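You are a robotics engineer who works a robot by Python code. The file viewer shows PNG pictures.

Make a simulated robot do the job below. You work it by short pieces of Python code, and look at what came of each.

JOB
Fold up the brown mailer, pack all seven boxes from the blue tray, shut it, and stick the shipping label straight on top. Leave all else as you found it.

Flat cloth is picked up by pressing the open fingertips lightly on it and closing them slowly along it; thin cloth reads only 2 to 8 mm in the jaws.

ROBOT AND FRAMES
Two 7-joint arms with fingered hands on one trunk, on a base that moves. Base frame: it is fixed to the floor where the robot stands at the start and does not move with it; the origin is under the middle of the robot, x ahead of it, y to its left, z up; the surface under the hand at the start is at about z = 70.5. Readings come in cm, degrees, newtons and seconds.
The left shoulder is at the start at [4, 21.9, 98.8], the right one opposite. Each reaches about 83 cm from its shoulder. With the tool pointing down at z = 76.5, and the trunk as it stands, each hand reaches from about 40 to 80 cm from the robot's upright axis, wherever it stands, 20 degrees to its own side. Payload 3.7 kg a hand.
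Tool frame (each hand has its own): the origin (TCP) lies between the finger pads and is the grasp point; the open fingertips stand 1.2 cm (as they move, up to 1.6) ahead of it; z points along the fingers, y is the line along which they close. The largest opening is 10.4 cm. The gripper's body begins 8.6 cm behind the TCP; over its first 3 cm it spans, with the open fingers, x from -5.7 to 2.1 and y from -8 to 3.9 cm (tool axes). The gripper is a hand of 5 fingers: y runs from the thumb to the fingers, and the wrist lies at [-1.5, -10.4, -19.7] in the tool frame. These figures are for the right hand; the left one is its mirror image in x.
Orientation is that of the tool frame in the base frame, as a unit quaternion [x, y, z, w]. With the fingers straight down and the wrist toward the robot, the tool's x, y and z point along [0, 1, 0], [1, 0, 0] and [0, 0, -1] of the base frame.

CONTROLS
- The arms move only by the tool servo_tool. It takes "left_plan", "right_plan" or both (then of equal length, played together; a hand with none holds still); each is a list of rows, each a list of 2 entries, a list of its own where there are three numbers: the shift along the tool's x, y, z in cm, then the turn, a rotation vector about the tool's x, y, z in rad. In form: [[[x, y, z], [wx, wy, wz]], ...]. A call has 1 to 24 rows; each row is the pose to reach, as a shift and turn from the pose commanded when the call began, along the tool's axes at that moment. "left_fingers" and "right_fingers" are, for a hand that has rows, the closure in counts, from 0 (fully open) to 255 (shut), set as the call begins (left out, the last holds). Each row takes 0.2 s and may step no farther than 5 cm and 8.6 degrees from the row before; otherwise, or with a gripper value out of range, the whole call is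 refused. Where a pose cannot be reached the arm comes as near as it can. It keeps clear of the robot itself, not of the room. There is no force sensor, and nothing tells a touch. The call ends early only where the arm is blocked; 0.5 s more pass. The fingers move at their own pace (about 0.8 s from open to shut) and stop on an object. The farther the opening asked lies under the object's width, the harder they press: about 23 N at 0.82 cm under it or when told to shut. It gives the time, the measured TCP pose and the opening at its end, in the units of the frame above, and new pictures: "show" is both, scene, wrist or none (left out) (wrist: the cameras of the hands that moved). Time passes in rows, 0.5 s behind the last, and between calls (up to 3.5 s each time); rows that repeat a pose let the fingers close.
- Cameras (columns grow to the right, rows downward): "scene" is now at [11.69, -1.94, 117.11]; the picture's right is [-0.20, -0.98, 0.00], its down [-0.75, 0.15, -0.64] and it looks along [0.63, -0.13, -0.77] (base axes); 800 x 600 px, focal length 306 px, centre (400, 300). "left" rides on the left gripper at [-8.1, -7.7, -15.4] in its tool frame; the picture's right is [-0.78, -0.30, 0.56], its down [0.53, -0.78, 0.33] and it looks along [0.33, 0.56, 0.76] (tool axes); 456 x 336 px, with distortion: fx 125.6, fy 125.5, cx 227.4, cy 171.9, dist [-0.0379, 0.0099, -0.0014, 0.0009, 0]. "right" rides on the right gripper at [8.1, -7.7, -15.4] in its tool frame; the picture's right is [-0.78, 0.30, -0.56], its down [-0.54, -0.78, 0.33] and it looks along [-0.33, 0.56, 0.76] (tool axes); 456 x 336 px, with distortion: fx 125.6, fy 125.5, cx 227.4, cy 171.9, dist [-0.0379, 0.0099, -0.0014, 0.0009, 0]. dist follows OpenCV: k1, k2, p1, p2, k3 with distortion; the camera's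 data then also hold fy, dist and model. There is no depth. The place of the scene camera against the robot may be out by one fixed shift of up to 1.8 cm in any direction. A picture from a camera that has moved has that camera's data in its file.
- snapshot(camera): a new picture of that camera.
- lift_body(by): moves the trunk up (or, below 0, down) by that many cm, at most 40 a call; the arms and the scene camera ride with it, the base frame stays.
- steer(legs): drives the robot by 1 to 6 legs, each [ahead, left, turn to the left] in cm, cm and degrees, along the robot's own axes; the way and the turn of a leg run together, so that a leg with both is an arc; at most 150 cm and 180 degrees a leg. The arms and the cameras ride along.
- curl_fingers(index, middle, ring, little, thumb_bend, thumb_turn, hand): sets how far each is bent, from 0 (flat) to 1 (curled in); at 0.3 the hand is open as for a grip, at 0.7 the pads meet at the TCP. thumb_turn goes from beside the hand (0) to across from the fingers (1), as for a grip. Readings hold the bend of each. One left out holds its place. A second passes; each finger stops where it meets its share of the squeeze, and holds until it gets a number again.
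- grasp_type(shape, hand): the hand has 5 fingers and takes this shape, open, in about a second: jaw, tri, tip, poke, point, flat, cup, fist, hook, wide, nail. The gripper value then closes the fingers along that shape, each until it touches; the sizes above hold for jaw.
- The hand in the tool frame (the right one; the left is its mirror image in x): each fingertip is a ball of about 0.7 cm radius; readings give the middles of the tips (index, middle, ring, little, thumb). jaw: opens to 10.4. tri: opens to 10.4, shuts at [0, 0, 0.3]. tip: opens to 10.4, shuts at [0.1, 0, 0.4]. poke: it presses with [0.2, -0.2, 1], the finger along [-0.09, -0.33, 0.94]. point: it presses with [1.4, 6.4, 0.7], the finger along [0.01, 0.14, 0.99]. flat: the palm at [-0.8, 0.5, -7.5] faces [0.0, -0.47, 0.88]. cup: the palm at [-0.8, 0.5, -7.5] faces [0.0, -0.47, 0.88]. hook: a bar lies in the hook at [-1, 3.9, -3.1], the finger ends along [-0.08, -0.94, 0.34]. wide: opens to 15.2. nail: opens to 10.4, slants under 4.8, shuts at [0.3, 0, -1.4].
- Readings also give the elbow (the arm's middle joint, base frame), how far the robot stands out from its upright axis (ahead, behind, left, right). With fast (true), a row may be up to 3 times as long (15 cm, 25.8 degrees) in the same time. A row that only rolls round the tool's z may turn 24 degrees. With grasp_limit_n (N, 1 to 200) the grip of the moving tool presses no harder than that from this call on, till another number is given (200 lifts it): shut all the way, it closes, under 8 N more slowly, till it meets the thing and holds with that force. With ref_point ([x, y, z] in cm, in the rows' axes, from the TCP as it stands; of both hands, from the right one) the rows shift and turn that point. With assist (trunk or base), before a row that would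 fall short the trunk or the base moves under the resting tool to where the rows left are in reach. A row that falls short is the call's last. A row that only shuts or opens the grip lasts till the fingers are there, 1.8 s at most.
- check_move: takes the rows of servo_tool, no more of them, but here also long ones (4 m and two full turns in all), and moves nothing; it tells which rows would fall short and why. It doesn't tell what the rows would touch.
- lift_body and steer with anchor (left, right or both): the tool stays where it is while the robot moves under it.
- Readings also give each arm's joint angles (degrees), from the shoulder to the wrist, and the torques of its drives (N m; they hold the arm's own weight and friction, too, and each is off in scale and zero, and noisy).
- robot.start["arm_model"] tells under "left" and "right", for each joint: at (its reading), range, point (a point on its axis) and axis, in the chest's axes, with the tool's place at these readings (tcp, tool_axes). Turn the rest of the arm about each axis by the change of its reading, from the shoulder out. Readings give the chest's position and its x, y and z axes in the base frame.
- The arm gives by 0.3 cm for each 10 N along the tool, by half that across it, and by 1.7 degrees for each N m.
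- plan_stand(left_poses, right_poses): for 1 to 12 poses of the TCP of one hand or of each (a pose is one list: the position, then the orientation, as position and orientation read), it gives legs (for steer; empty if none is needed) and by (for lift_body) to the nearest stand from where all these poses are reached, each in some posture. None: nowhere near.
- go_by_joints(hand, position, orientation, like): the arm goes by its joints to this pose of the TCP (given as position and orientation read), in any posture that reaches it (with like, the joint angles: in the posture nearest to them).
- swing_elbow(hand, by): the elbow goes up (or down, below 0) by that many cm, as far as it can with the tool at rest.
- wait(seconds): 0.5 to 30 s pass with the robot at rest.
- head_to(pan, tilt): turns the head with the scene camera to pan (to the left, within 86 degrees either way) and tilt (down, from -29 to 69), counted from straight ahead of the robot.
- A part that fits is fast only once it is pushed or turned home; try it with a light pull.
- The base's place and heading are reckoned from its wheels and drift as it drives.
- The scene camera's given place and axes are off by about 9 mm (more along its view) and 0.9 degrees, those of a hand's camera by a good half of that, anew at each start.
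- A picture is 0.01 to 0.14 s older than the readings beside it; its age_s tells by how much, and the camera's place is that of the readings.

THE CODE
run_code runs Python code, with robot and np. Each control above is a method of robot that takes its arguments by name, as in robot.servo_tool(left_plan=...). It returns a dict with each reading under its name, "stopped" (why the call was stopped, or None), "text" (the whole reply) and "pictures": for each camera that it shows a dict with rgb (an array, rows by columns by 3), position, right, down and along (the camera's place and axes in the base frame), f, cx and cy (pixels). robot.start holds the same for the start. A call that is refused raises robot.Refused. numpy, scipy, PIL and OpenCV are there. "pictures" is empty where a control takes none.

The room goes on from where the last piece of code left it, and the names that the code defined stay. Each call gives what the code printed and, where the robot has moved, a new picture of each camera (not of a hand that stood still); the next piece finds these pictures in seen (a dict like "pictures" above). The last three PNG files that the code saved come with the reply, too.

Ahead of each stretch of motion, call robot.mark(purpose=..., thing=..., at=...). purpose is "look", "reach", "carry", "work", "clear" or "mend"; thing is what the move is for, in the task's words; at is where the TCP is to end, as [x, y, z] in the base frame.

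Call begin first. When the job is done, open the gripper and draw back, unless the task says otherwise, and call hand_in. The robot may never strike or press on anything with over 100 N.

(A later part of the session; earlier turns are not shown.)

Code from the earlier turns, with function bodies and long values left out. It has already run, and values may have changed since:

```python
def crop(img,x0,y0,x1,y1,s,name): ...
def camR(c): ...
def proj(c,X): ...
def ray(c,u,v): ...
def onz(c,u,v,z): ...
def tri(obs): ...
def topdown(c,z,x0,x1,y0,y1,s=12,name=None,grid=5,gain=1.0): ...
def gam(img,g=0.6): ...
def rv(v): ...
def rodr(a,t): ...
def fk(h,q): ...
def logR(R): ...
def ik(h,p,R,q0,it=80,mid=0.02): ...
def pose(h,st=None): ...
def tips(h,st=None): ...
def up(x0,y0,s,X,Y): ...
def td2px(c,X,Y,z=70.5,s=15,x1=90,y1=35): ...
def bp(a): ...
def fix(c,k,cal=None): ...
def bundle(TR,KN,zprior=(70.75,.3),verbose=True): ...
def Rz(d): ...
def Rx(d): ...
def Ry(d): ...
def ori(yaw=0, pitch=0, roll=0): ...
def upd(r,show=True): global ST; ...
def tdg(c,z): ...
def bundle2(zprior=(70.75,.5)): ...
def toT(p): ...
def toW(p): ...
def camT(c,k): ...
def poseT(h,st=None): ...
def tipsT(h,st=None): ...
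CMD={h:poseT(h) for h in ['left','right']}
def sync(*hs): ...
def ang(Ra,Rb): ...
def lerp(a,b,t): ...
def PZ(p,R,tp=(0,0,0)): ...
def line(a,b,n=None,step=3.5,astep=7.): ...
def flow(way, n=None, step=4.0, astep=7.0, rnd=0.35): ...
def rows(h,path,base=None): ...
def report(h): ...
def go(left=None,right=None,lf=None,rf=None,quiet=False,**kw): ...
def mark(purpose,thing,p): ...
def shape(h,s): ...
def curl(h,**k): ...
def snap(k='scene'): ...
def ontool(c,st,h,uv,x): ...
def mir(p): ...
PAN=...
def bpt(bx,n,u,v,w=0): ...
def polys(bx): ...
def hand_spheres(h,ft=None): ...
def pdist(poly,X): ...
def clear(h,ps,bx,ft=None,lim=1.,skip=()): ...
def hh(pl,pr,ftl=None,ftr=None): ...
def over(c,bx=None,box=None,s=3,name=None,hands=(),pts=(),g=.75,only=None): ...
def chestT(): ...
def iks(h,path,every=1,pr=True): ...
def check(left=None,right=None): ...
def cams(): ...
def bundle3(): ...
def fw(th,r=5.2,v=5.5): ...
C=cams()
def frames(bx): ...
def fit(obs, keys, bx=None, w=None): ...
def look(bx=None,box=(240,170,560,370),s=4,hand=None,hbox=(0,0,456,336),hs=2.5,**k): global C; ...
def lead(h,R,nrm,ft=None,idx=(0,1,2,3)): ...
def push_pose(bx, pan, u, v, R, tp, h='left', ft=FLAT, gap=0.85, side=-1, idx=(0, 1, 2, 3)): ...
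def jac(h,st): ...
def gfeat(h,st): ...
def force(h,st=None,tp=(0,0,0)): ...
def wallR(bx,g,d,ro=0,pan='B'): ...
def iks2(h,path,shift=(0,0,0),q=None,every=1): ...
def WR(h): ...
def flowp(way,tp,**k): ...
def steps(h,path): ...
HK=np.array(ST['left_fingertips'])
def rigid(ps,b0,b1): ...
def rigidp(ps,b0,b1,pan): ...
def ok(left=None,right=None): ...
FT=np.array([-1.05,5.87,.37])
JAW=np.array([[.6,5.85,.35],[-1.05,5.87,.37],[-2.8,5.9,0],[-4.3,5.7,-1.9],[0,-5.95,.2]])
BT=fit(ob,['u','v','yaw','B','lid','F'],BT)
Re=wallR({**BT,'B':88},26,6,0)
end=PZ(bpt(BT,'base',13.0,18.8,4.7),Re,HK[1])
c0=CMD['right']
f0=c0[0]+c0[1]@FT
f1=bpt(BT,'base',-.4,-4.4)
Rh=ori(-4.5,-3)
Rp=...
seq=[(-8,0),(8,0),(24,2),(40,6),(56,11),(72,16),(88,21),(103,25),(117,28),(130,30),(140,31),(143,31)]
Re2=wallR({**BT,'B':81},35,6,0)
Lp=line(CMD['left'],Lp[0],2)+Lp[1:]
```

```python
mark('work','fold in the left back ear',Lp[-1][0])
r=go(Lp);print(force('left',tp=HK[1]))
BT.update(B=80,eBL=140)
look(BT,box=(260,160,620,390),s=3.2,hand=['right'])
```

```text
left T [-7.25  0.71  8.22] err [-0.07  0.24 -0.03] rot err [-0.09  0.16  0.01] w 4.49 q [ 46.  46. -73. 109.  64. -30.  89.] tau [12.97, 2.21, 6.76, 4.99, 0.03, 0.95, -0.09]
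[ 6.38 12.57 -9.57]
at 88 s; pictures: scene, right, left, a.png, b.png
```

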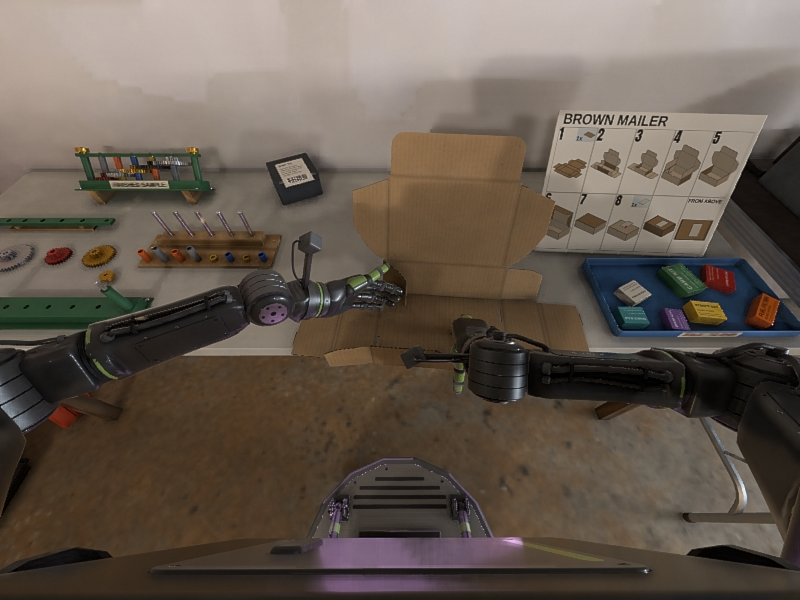

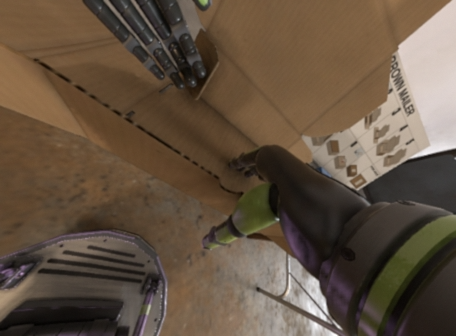

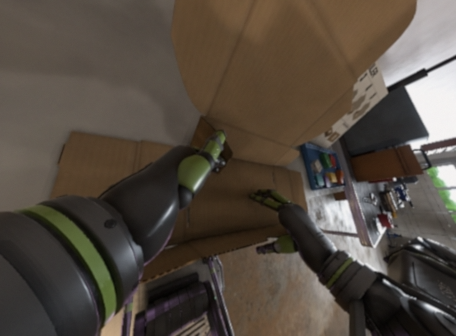

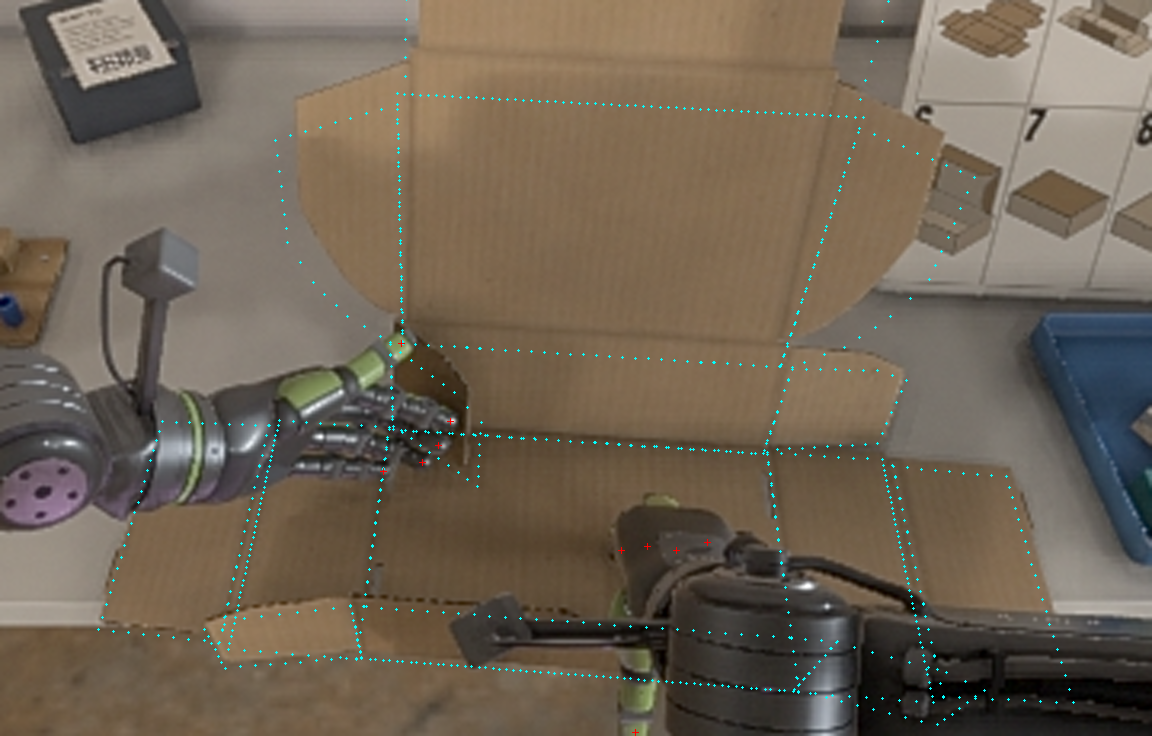

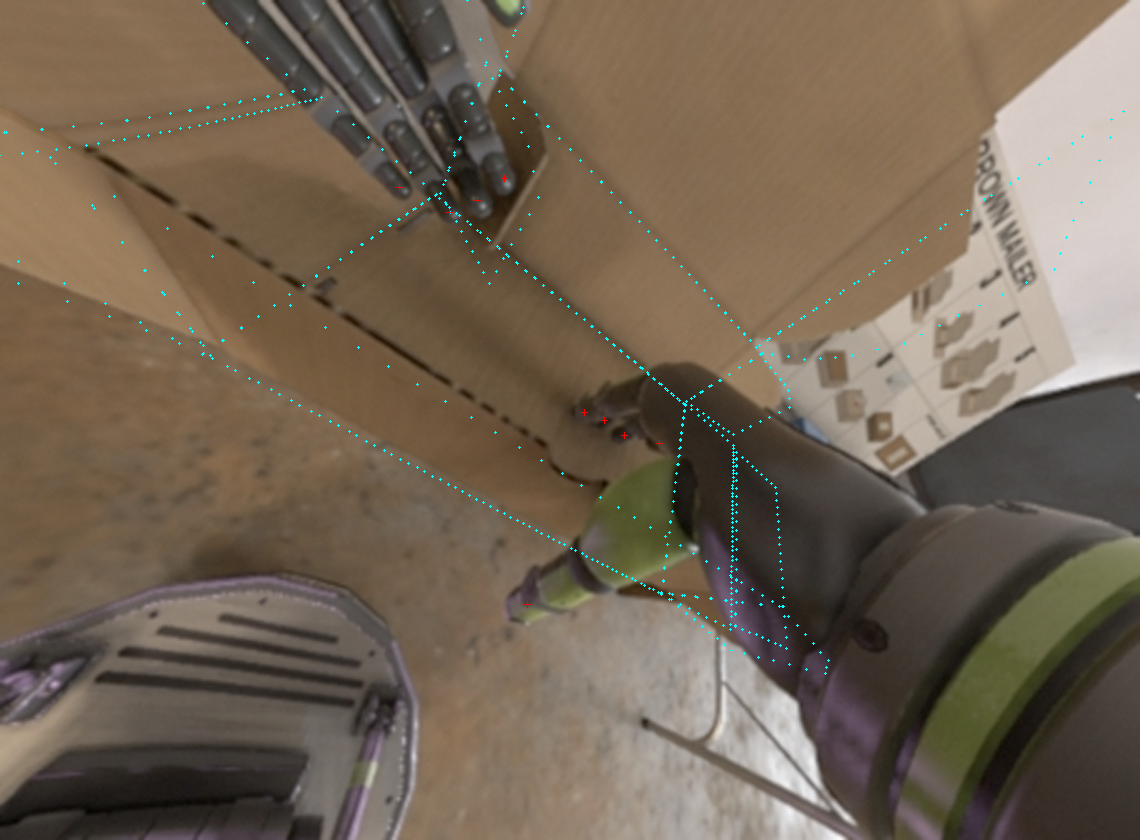

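```python
BT.update(u=-7.15,v=-8.4,yaw=-4.6,B=76,eBL=65,eFL=-9)
rel=[]
for a,ps in [(120,28),(95,22),(70,16),(50,12)]:
    b={**BT,'B':78,'eBL':a};rel.append(push_pose(b,'eBL',12.7,18.9,Rz(ps)@Re2,HK[1],ft=HK,gap=1.2,idx=(0,1,2)))
Rf=wallR({**BT,'B':90},33,0,0)
def fe(a,ps,gap=.9,F=88): return push_pose({**BT,'F':F,'eFL':a},'eFL',-12.3,18.9,Rz(ps)@Rf,HK[1],ft=HK,gap=gap,idx=(0,1,2))
st_=fe(-9,17,1.8)
way=[CMD['left']]+rel+[PZ([-6,15,4.6],Rz(10)@Re2,HK[1]),PZ([-14,17.8,4.3],Rz(10)@Rf,HK[1]),PZ([-19,15.5,4],Rz(15)@Rf,HK[1]),st_]
Lp=flowp(way,HK[1],step=3.2,rnd=.5)
for p in Lp: print((p[0]+p[1]@HK[1]),clear('left',p,BT,HK,lim=1.2))
seqf=[(0,17),(15,17),(31,15),(47,12),(63,8),(79,4),(95,0),(110,-4),(124,-7),(136,-9),(144,-10),(146,-10)]
Lf=[fe(a,ps) for a,ps in seqf]
for p,(a,_) in zip(Lf,seqf): print(a,clear('left',p,{**BT,'eFL':a},HK,lim=1.5),hh(p,poseT('right'))[0])
print(steps('left',Lp+Lf),ok(Lp),ok(Lp[-1:]+Lf))
```

```text
[-2.67  2.37  5.08] ['eBL/midP -0.9']
[-2.49  5.27  5.19] ['eBL/idx -0.9']
[-1.19  7.79  4.95] ['eBL/idx -0.2']
[-1.03 10.18  4.67] []
[-3.09 12.28  4.63] []
[-5.4  14.1   4.59] []
[-7.95 15.55  4.52] []
[-10.69  16.62   4.42] []
[-13.58  17.16   4.3 ] []
[-16.45  16.67   4.15] []
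[-18.32  14.6    3.91] []
[-17.69  12.22   3.65] ['eFL/idx 0.9']
[-17.2   10.99   3.52] ['eFL/mid 0.1']
0 ['eFL/mid -0.2'] 15.2
15 ['eFL/idx 0.1', 'iL/lit 1.4'] 15.8
31 ['eFL/idx 0.1', 'sL/lit 1.4', 'iL/lit 1.2'] 16.3
47 ['eFL/idx 0.1', 'oL/lit 1.4', 'sL/lit 1.3', 'iL/lit 1.3', 'table/lit 1.3'] 16.6
63 ['eFL/idx 0.1', 'oL/lit 1.3', 'sL/lit 1.3', 'iL/lit 1.5', 'table/lit 1.3'] 16.5
79 ['eFL/idx 0.1', 'oL/lit 1.3', 'table/lit 1.4'] 15.7
95 ['eFL/idx 0.1', 'oL/lit 1.4', 'table/lit 1.4'] 14.1
110 ['eFL/idx 0.1', 'oL/lit 1.4', 'table/lit 1.4'] 12.4
124 ['eFL/idx 0.1', 'oL/lit 1.4', 'table/lit 1.4'] 10.9
136 ['base/lit 1.3', 'eFL/idx 0.1', 'oL/lit 1.3', 'table/lit 1.3'] 9.7
144 ['base/lit 1.3', 'eFL/idx 0.1', 'oL/lit 1.4', 'table/lit 1.3'] 9.1
146 ['base/lit 1.3', 'eFL/idx 0.1', 'oL/lit 1.5', 'table/lit 1.3'] 8.9
(np.float64(3.4), np.float64(6.43), 25) True True
at 88 s; pictures: scene
```

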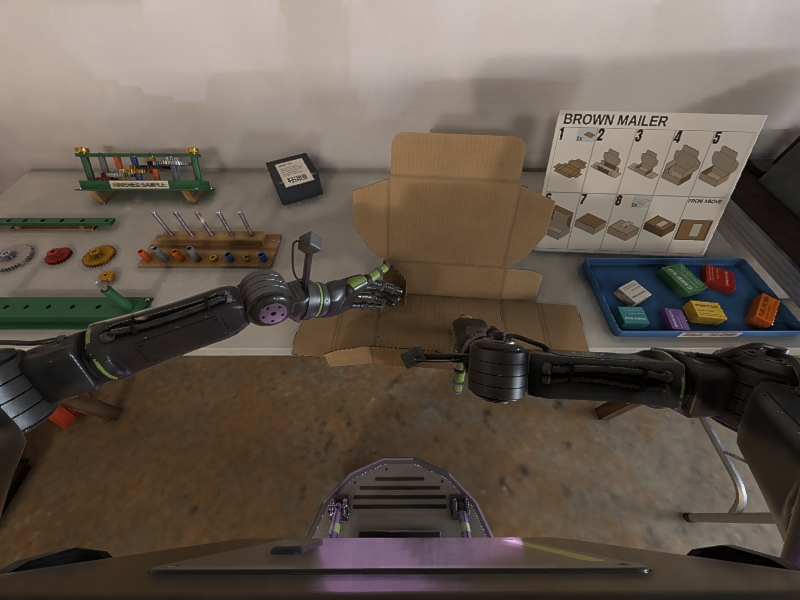

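```python
mark('reach','left front ear',Lp[-1][0])
r=go(Lp)
look(BT,box=(260,160,620,390),s=3.2,hand=['right'])
```

```text
left T [-22.77  11.88   6.08] err [-0.14  0.13  0.04] rot err [-0.04 -0.07 -0.13] w 4.58 q [ 32.  78. -81. 129.  77.  -6.  51.] tau [6.36, 6.48, 4.87, 5.15, 0.0, 0.89, -0.12]
at 92 s; pictures: scene, right, left, a.png, b.png
```

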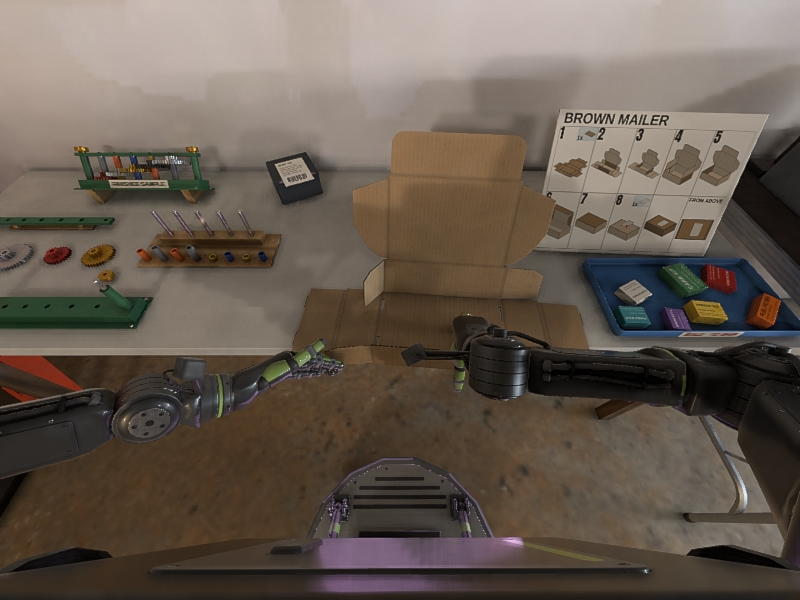

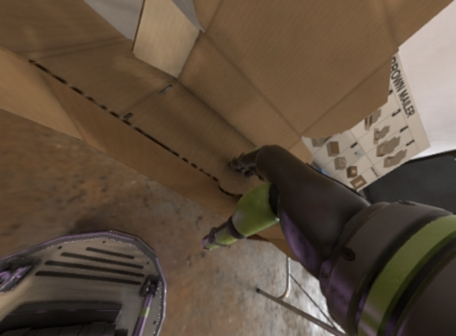

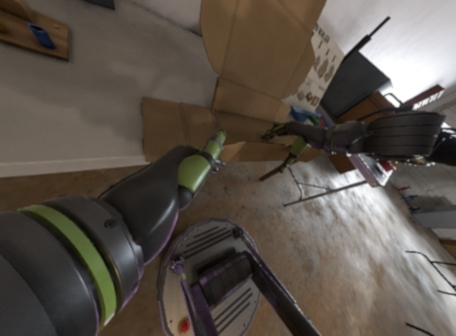

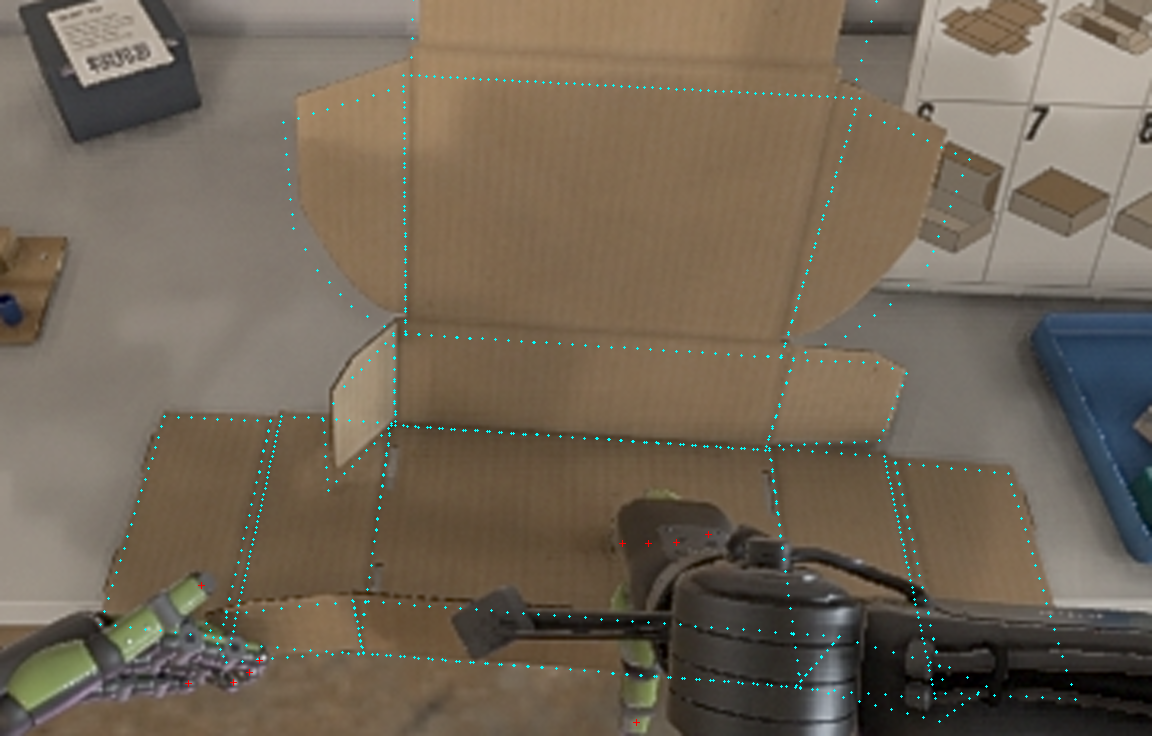

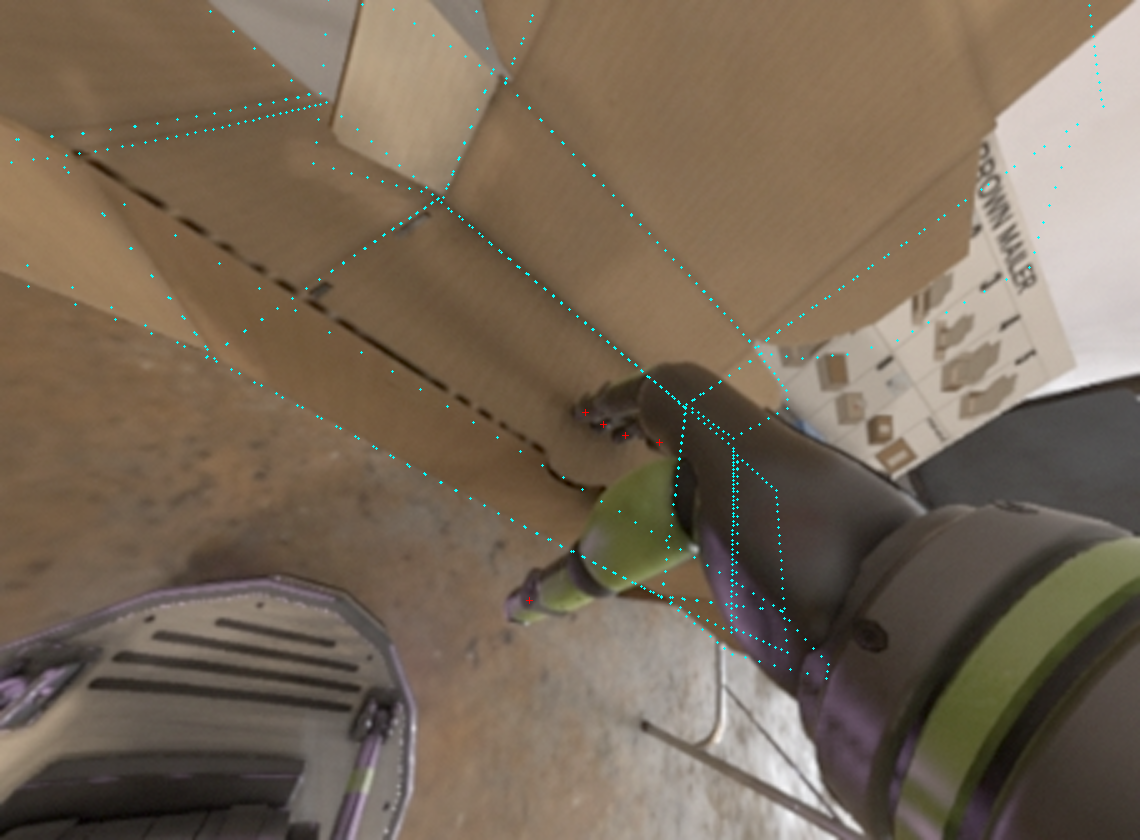

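```python
BT.update(u=-7.0,B=68.5,F=90)
seqf=[(0,17),(15,17),(31,15),(47,12),(63,8),(79,4),(95,0),(110,-4),(124,-8),(136,-12),(146,-15),(153,-17),(156,-18)]
Lf=[fe(a,ps,F=90) for a,ps in seqf]
for p,(a,_) in list(zip(Lf,seqf))[-4:]: print(a,clear('left',p,{**BT,'eFL':a},HK,lim=1.2))
mark('work','fold in the left front ear',Lf[-1][0])
r=go(Lf)
BT.update(eFL=152)
look(BT,box=(260,160,620,390),s=3.2,hand=['right'])
```

```text
136 ['base/lit 1.1', 'eFL/idx 0.1', 'oL/lit 1.1', 'table/lit 1.2']
146 ['base/lit 1.1', 'eFL/idx 0.1', 'table/lit 1.2']
153 ['base/lit 1.1', 'eFL/idx 0.1', 'table/lit 1.2']
156 ['base/lit 1.1', 'eFL/idx 0.1', 'table/lit 1.2']
left T [-15.4    3.84   6.24] err [-0.18  0.16  0.1 ] rot err [-0.08  0.03  0.17] w 4.26 q [ 50.  46. -77.  98. 118. -48.   6.] tau [12.95, 2.18, 6.82, 4.76, 0.76, 0.3, -0.06]
at 97 s; pictures: scene, right, left, a.png, b.png
```

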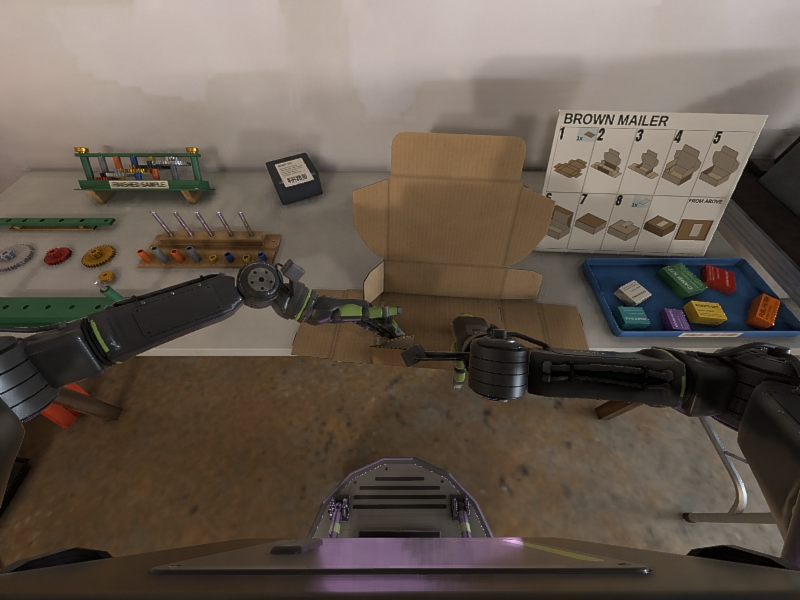

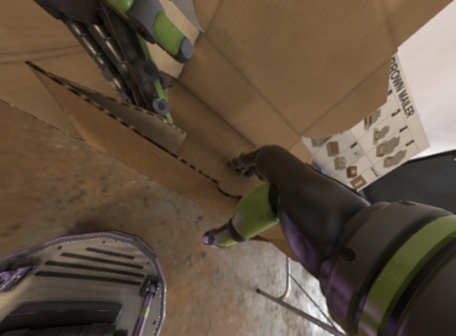

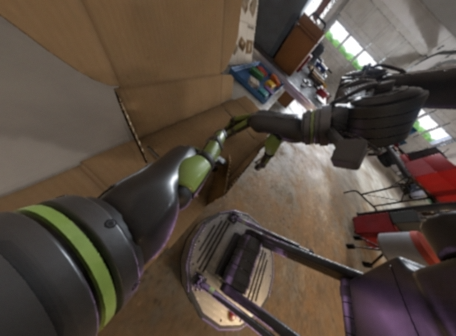

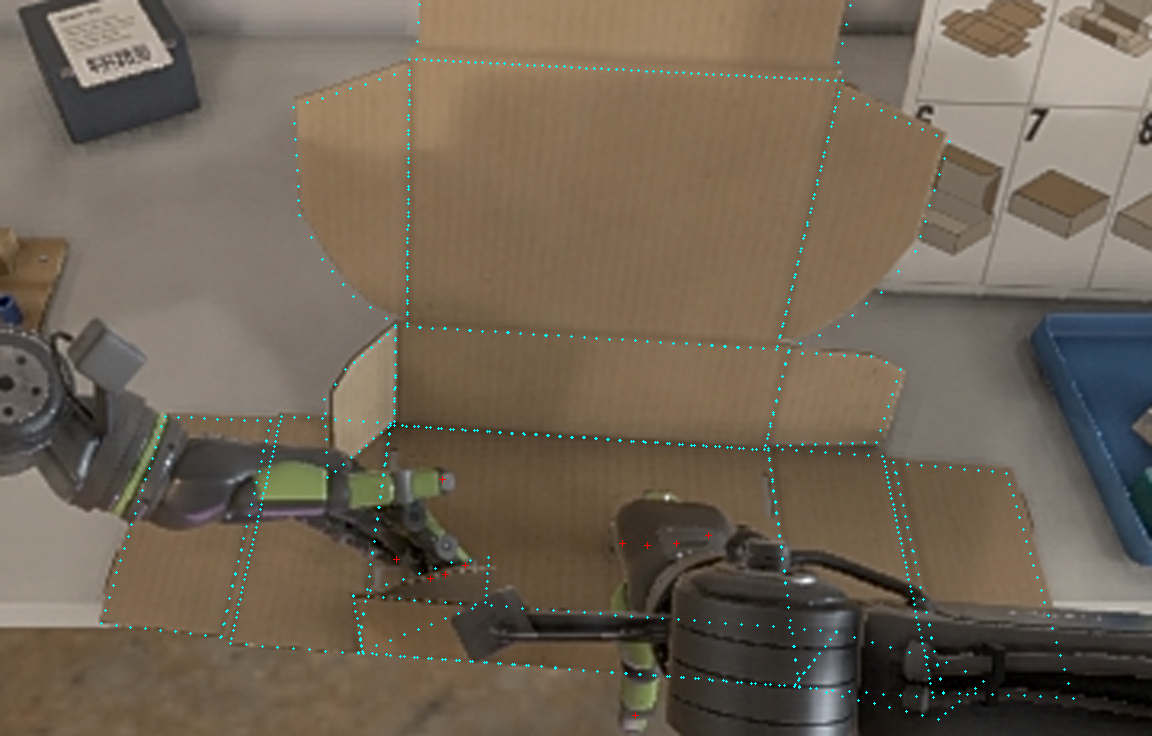

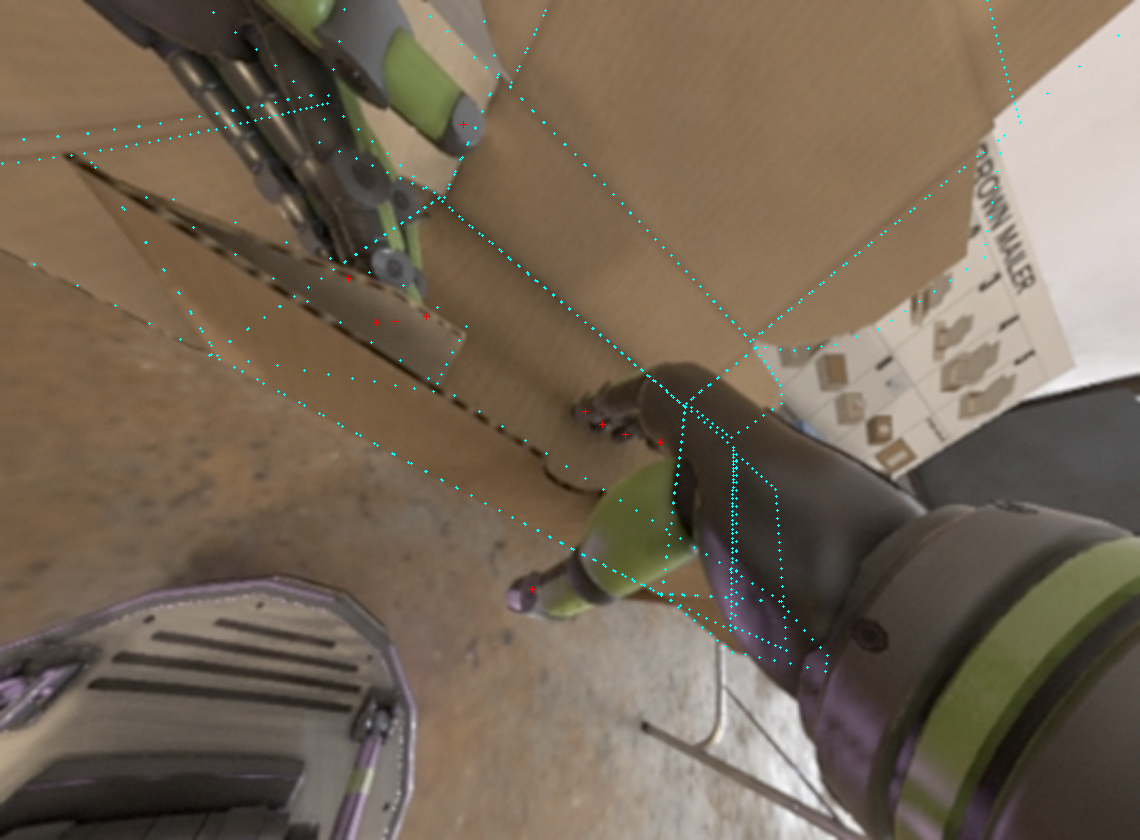

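```python
BT.update(eFL=80)
JL=JAW*[-1,1,1]
rel=[fe(a,ps,1.2,F=90) for a,ps in [(135,-10),(110,-2),(85,4),(68,8)]]
Rs=ori(-36,33)
pre=PZ(bpt(BT,'base',-11.2,23,-3.6),Rs,JL[1])
mid1=PZ([-9,16,5.2],lerp((np.zeros(3),Rz(8)@Rf),(np.zeros(3),Rs),.3)[1],JL[1])
mid2=PZ([-17,17,3],lerp((np.zeros(3),Rz(8)@Rf),(np.zeros(3),Rs),.8)[1],JL[1])
Lp=flowp([CMD['left']]+rel+[mid1,mid2,pre],JL[1],step=3.2,astep=7.6,rnd=.5)
for p in Lp: print((p[0]+p[1]@HK[1]),clear('left',p,BT,HK,lim=1.2))
print(steps('left',Lp))
if ok(Lp):
    mark('reach','left side wall',pre[0])
    r=go(Lp);shape('left','jaw')
    look(BT,box=(260,220,520,420),s=4.5,hand=['left'])
```

```text
[-10.     1.1    3.62] ['base/lit 1.1', 'eFL/lit -0.9', 'oL/lit 1.2', 'table/lit 1.2']
[-8.75  3.13  3.62] ['eFL/mid -0.9', 'oL/lit 1.1', 'table/lit 1.2']
[-8.43  5.87  3.62] ['eFL/idx -0.8', 'oL/lit 1.1', 'table/lit 1.2']
[-9.17  8.76  3.7 ] []
[-9.22 11.42  4.18] []
[-9.24 13.57  4.59] []
[-9.84 14.96  4.68] []
[-10.85  15.84   4.55] []
[-12.15  16.33   4.25] []
[-13.65  16.56   3.82] []
[-15.02  16.67   3.14] []
[-16.1   16.63   2.04] []
[-16.61  16.3    0.07] []
[-16.38  15.72  -2.4 ] []
[-16.25  15.41  -3.71] []
(np.float64(2.89), np.float64(7.14), 15)
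left T [-21.28  17.88  -6.61] err [-0.2   0.3  -0.04] rot err [ 0.15 -0.04 -0.  ] w 4.64 q [-35.  44. -19. 113.  -3.   8.  25.] tau [-0.21, 5.11, 3.28, 6.34, 0.12, 1.05, 0.02]
left jaw [0.31, 0.3, 0.3, 0.3, 0.32, 0.94] [[-0.6, 5.69, 0.32], [1.07, 5.95, 0.26], [2.81, 5.98, 0.15], [4.39, 5.64, -1.87], [-0.67, -5.5, 0.28]]
at 106 s; pictures: scene, right, left, a.png, b.png
```

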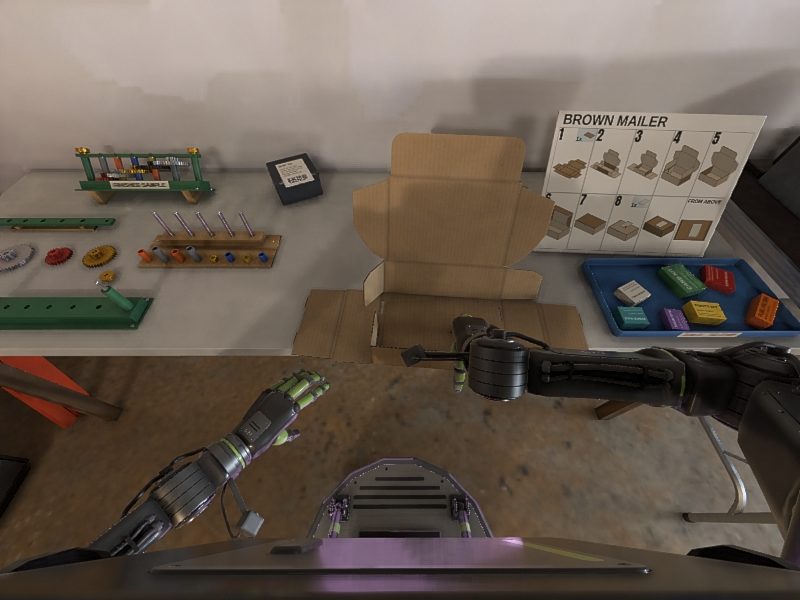

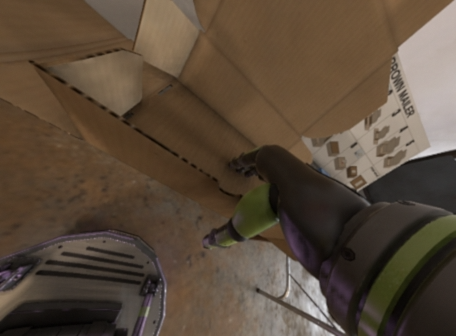

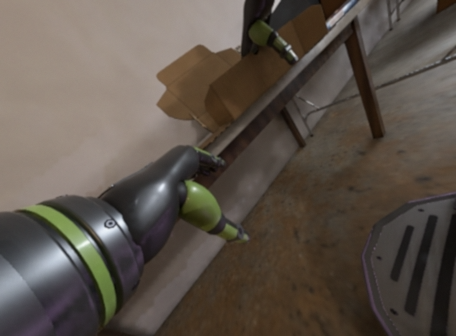

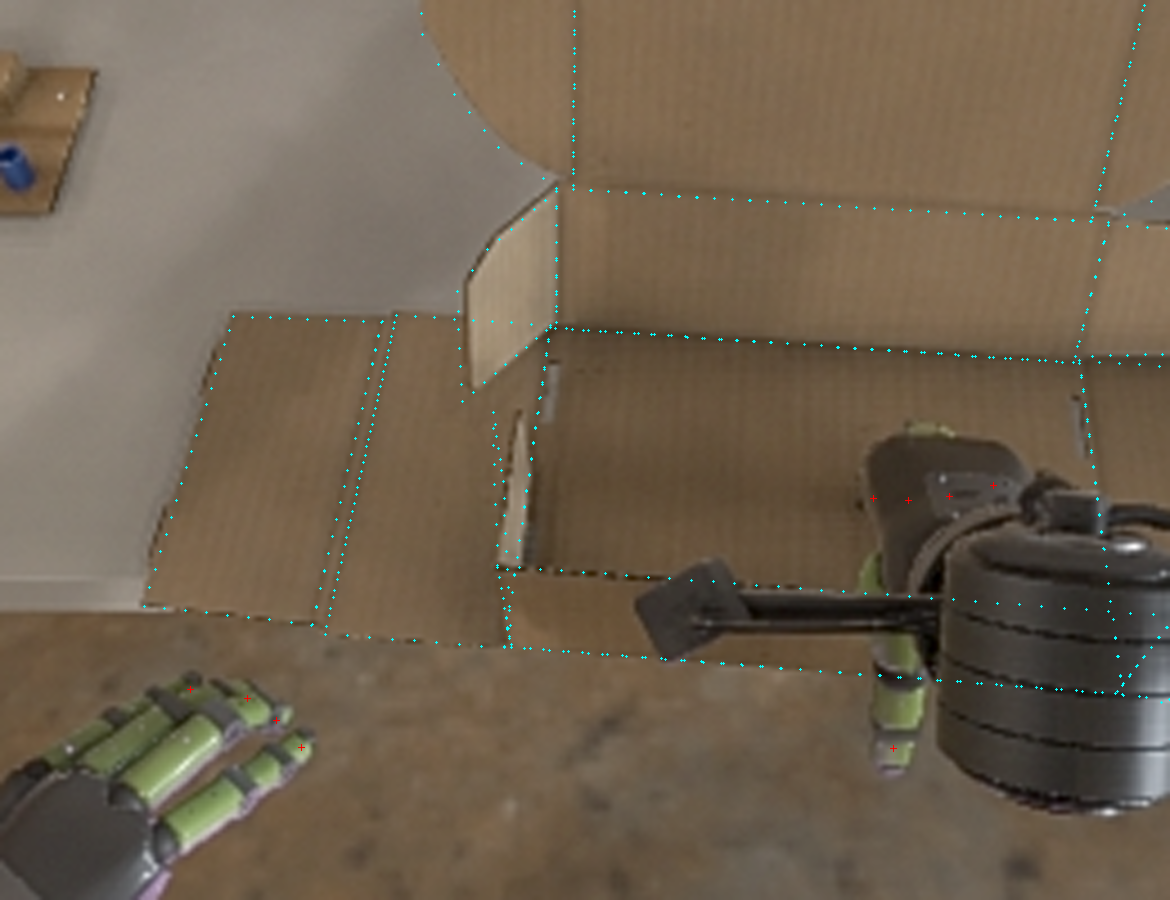

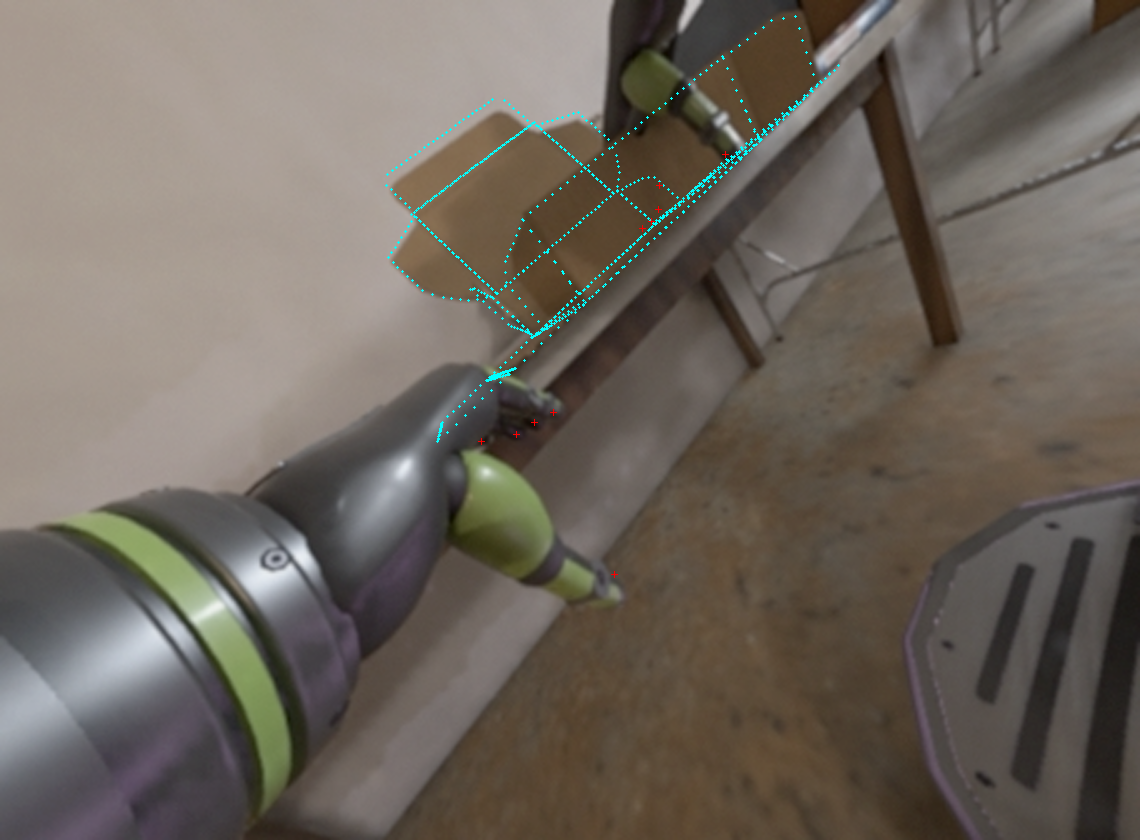

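```python
c=C['scene'];g_=c['rgb'][335:365,250:285].mean((1,2));print(np.round(g_))
print([onz(c,270,v,-.2) for v in (347.5,348.5,349.5)],bpt(BT,'iL',-8.25,21.7),bpt(BT,'iL',-8,29.25),bpt(BT,'oL',-8.65,20))
BT.update(eFL=87,eBL=67)
JL=np.array([[-.6,5.85,.33],[1.1,5.9,.4],[2.8,5.95,.05],[4.35,5.68,-1.87],[0,-5.9,.23]])
def side(bx,s,ph,tp_,eb=None):
    n='L' if s>0 else 'R';b={**bx,'o'+n:ph,'s'+n:tp_/2,'i'+n:tp_/2}
    return b
def sidepose(bx,s,ph,tp_,u,vf,yaw,pit,gap=.9,ft=None,roll=0):
    ft=(JL if s>0 else JAW) if ft is None else ft
    b=side(bx,s,ph,tp_);R=ori(bx['yaw']+s*yaw,pit,roll*s)
    return push_pose(b,'iL' if s>0 else 'iR',u,vf*s,R,ft[1],ft=ft,gap=gap),b
SEQ=[(0,0,-7.7,21.3,-32,33),(9,0,-7.5,22.3,-33,33),(18,1,-7.0,23.6,-37,33),(27,4,-6.3,24.9,-43,34),(36,8,-5.5,25.9,-50,34),(45,13,-4.7,26.6,-57,35),(54,19,-3.9,27,-64,36),(62,27,-3.2,27.1,-71,37),(70,37,-2.6,27.1,-77,37),(77,48,-2,27.1,-82,37),(82,60,-1.6,27.1,-86,36),(86,72,-1.3,27.1,-89,35),(89,82,-1.1,27.1,-90,33),(90,90,-1,27.1,-90,32)]
Ls=[]
for a in SEQ:
    p,b=sidepose(BT,1,*a);Ls.append(p)
    print(a[:2],p[0]+p[1]@JL[1],clear('left',p,b,JL,lim=.8),hh(p,poseT('right'),JL)[0])
```

```text
[102. 101. 101. 102. 103. 102. 103. 103. 104. 104. 105. 105. 105. 113.  97.  96.  97.  97.  98. 102.  90.  60.  59.  60.  60.  59.  58.  58.  57.
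  57.]
[array([-11.12,  26.06,  -0.2 ]), array([-11.34,  26.  ,  -0.2 ]), array([-11.56,  25.95,  -0.2 ])] [-13.48  13.89  -0.08] [-12.63  21.4   -0.08] [-14.02  12.23  -0.08]
(0, 0) [-12.97  13.45  -2.76] ['oL/mid 0.4', 'sL/mid 0.1', 'iL/lit -0.7', 'table/rng -0.0'] 20.7
(9, 0) [-12.67  14.65  -0.74] ['oL/idx 0.4', 'sL/idx 0.5', 'iL/rng -0.8', 'table/rng -0.3'] 20.2
(18, 1) [-12.09  15.64   1.79] ['sL/idx 0.4', 'iL/lit -0.9'] 19.8
(27, 4) [-11.33  16.32   4.13] ['iL/mid -0.9'] 19.8
(36, 8) [-10.54  16.17   6.69] ['iL/idx -0.5'] 19.2
(45, 13) [-9.83 15.05  9.26] ['iL/idx 0.1'] 17.9
(54, 19) [-9.19 12.98 11.47] ['iL/idx 0.1'] 15.9
(62, 27) [-8.7  10.32 12.86] ['iL/idx 0.1'] 13.9
(70, 37) [-8.35  7.21 13.46] ['iL/idx 0.1'] 12.0
(77, 48) [-7.99  4.29 13.21] ['iL/idx 0.1'] 10.9
(82, 60) [-7.76  2.04 12.33] ['iL/idx 0.1'] 10.5
(86, 72) [-7.6   0.41 11.16] ['iL/mid 0.1'] 9.1
(89, 82) [-7.48 -0.61 10.  ] ['iL/mid 0.1'] 8.1
(90, 90) [-7.41 -1.    9.13] ['iL/mid 0.1'] 7.8
at 106 s; pictures: none, as the robot has not moved
```

```python
early=[PZ(p,ori(y,33),JL[1]) for p,y in [([-14.7,13.6,-3.6],-36),([-13.45,12.4,-3.2],-36),([-13.25,12.2,-1.9],-36),([-13.2,12.6,-.4],-37),([-12.8,13.7,1.5],-41),([-11.8,15.2,3.8],-47)]]
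Lp=early+Ls[4:9]
Lp=[x for a,b_ in zip([CMD['left']]+Lp,Lp) for x in line(a,b_,step=4.6,astep=8.4)]
print(steps('left',Lp),[clear('left',p,BT,JL,lim=.5,skip=list(PAN)) for p in early])
if ok(Lp):
    mark('work','fold up the left side wall',Lp[-1][0])
    r=go(Lp);report('right')
    b=side(BT,1,70,37)
    look(b,box=(260,160,560,400),s=4,hand=['right'])
```

```text
(np.float64(3.61), np.float64(7.67), 11) [[], ['table/rng 0.5'], ['table/rng 0.3'], ['table/rng 0.2'], [], []]
left T [-10.42  12.21  10.22] err [-0.25  0.26 -0.  ] rot err [ 0.17 -0.02 -0.4 ] w 9.67 q [ 40.  62. -63. 104. -36.  41.  89.] tau [12.22, 4.81, 7.72, 3.83, 1.16, -0.63, 0.17]
right T [-13.49 -11.21   1.25] err [ 0.4  -0.06  1.02] rot err [-0.21 -2.67 -0.34] w 9.85 q [ 46.  40. -86. 129.  12. -92.  90.] tau [1.78, 3.19, -1.24, 1.45, 2.55, -0.08, -0.23]
at 112 s; pictures: scene, left, a.png, b.png
```

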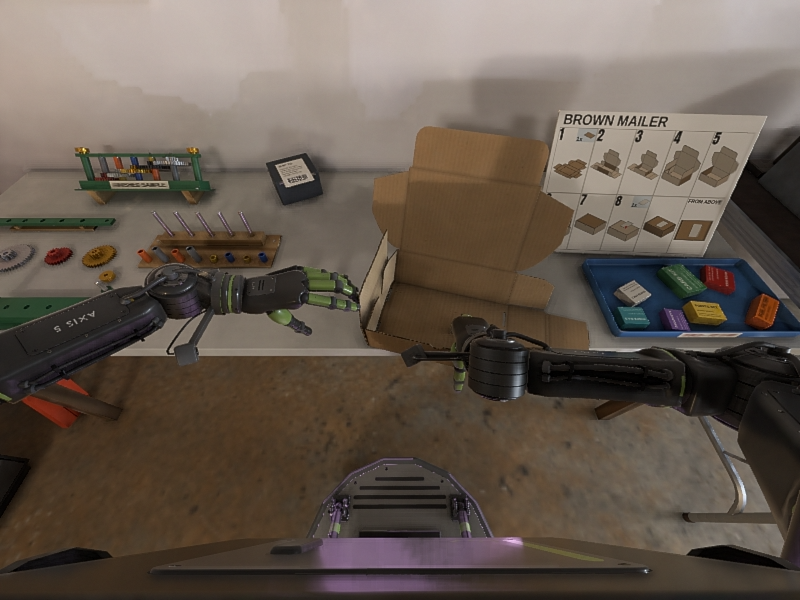

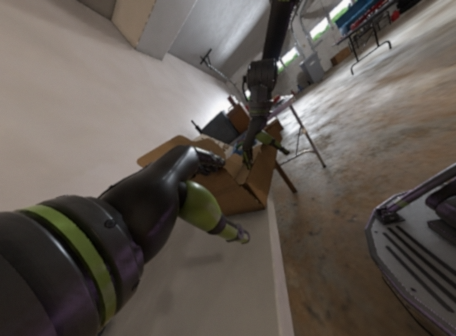

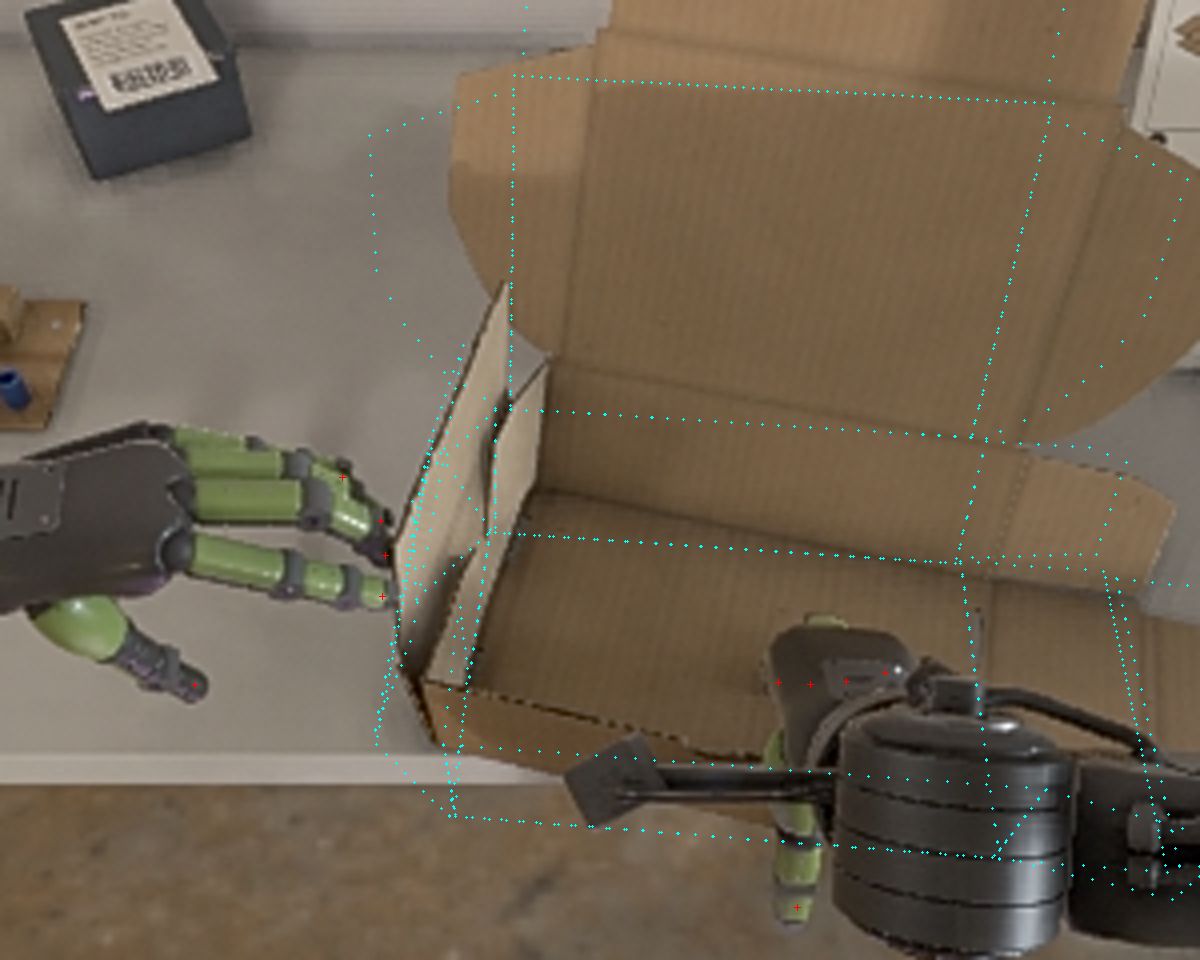

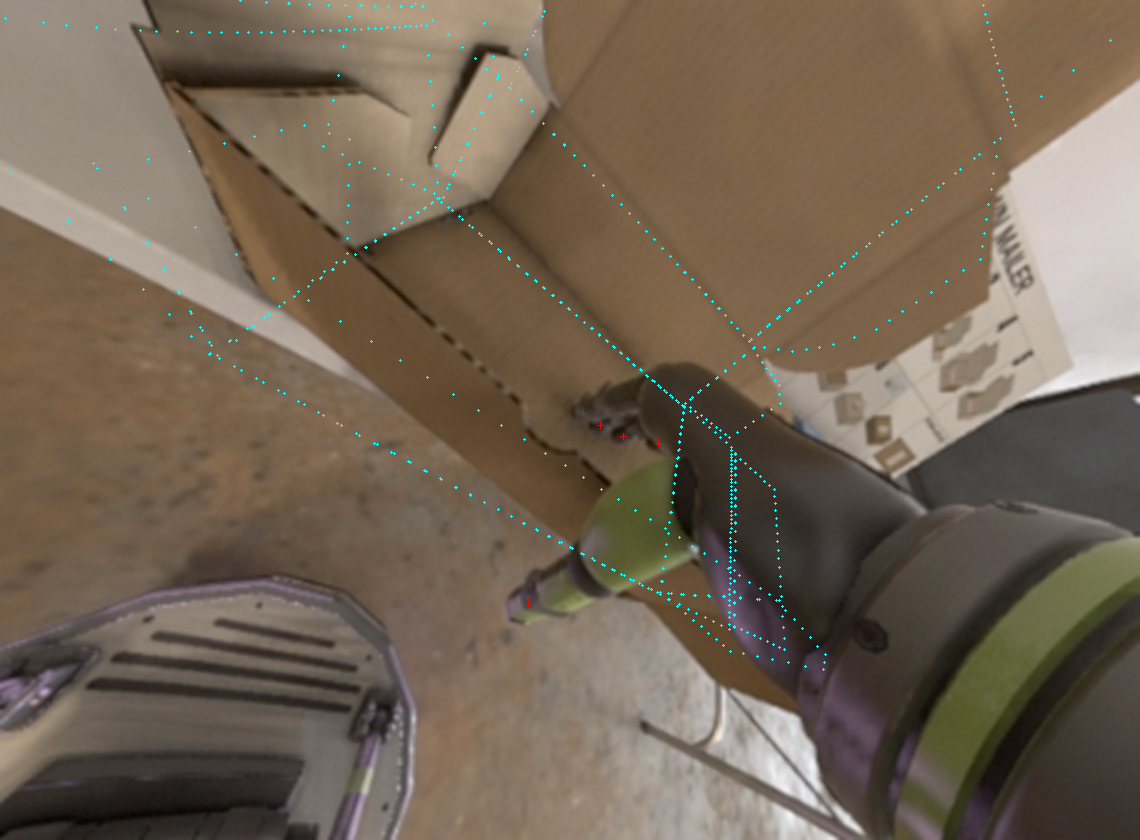

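```python
C['left']=snap('left')
ob=[(C['scene'],(260,160,4),[('base',8.6,13.0,535,491),('base',8.6,-13.0,990,579),('base',-8.6,13.0,437,742),('F',-16.35,12.9,425,680),('B',16.4,12.9,550,357),('lid',33.2,11.7,597,30),('lid',33.2,-11.7,1122,106),('wL',30.2,18.9,458,77),('iL',8,29.25,507,281),('iL',-8,29.25,394,546),('oL',-8.65,21.05,400,668),('eBL',14.8,21.05,496,440)]),
(C['right'],(0,0,2.5),[('base',8.6,13.0,488,201),('F',-16.35,12.9,170,82),('oL',-8.65,21.05,133,25),('eBL',8.95,21.05,431,159),('eBL',14.8,21.05,487,54),('eFL',-14.7,21.05,410,114),('B',16.4,12.9,553,103),('F',-16.35,1,521,402)])]
BT=fit(ob,['u','v','yaw','rol','z','F','B','lid','oL','sL','eBL','eFL'],side(BT,1,80,0))
R_,t_=frames(BT)['iL'];print((tipsT('left')-t_)@R_)
R_,t_=frames(BT)['base'];print((tipsT('right')-t_)@R_)
over(C['scene'],BT,(260,160,620,400),3.4,'a.png',hands=['left','right']);
```

```text
{'u': -5.78, 'v': -8.7, 'yaw': -15.25, 'rol': -1.12, 'z': 0.17, 'F': 85.44, 'B': 64.22, 'lid': 2.17, 'oL': 82.31, 'sL': 12.45, 'eBL': 87.09, 'eFL': 89.12} rms 0.85 max 2.9
[[ -8.84  26.59  -0.33]
 [ -6.97  26.79  -0.85]
 [ -5.57  27.11  -1.56]
 [ -4.66  28.26  -3.54]
 [-11.79  19.41  -8.73]]
[[ -1.19  -2.83   0.71]
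 [ -0.77  -4.41   0.51]
 [ -0.4   -6.14   0.96]
 [ -0.49  -7.76   2.82]
 [-12.7   -5.56   0.9 ]]
at 114 s; pictures: a.png
```

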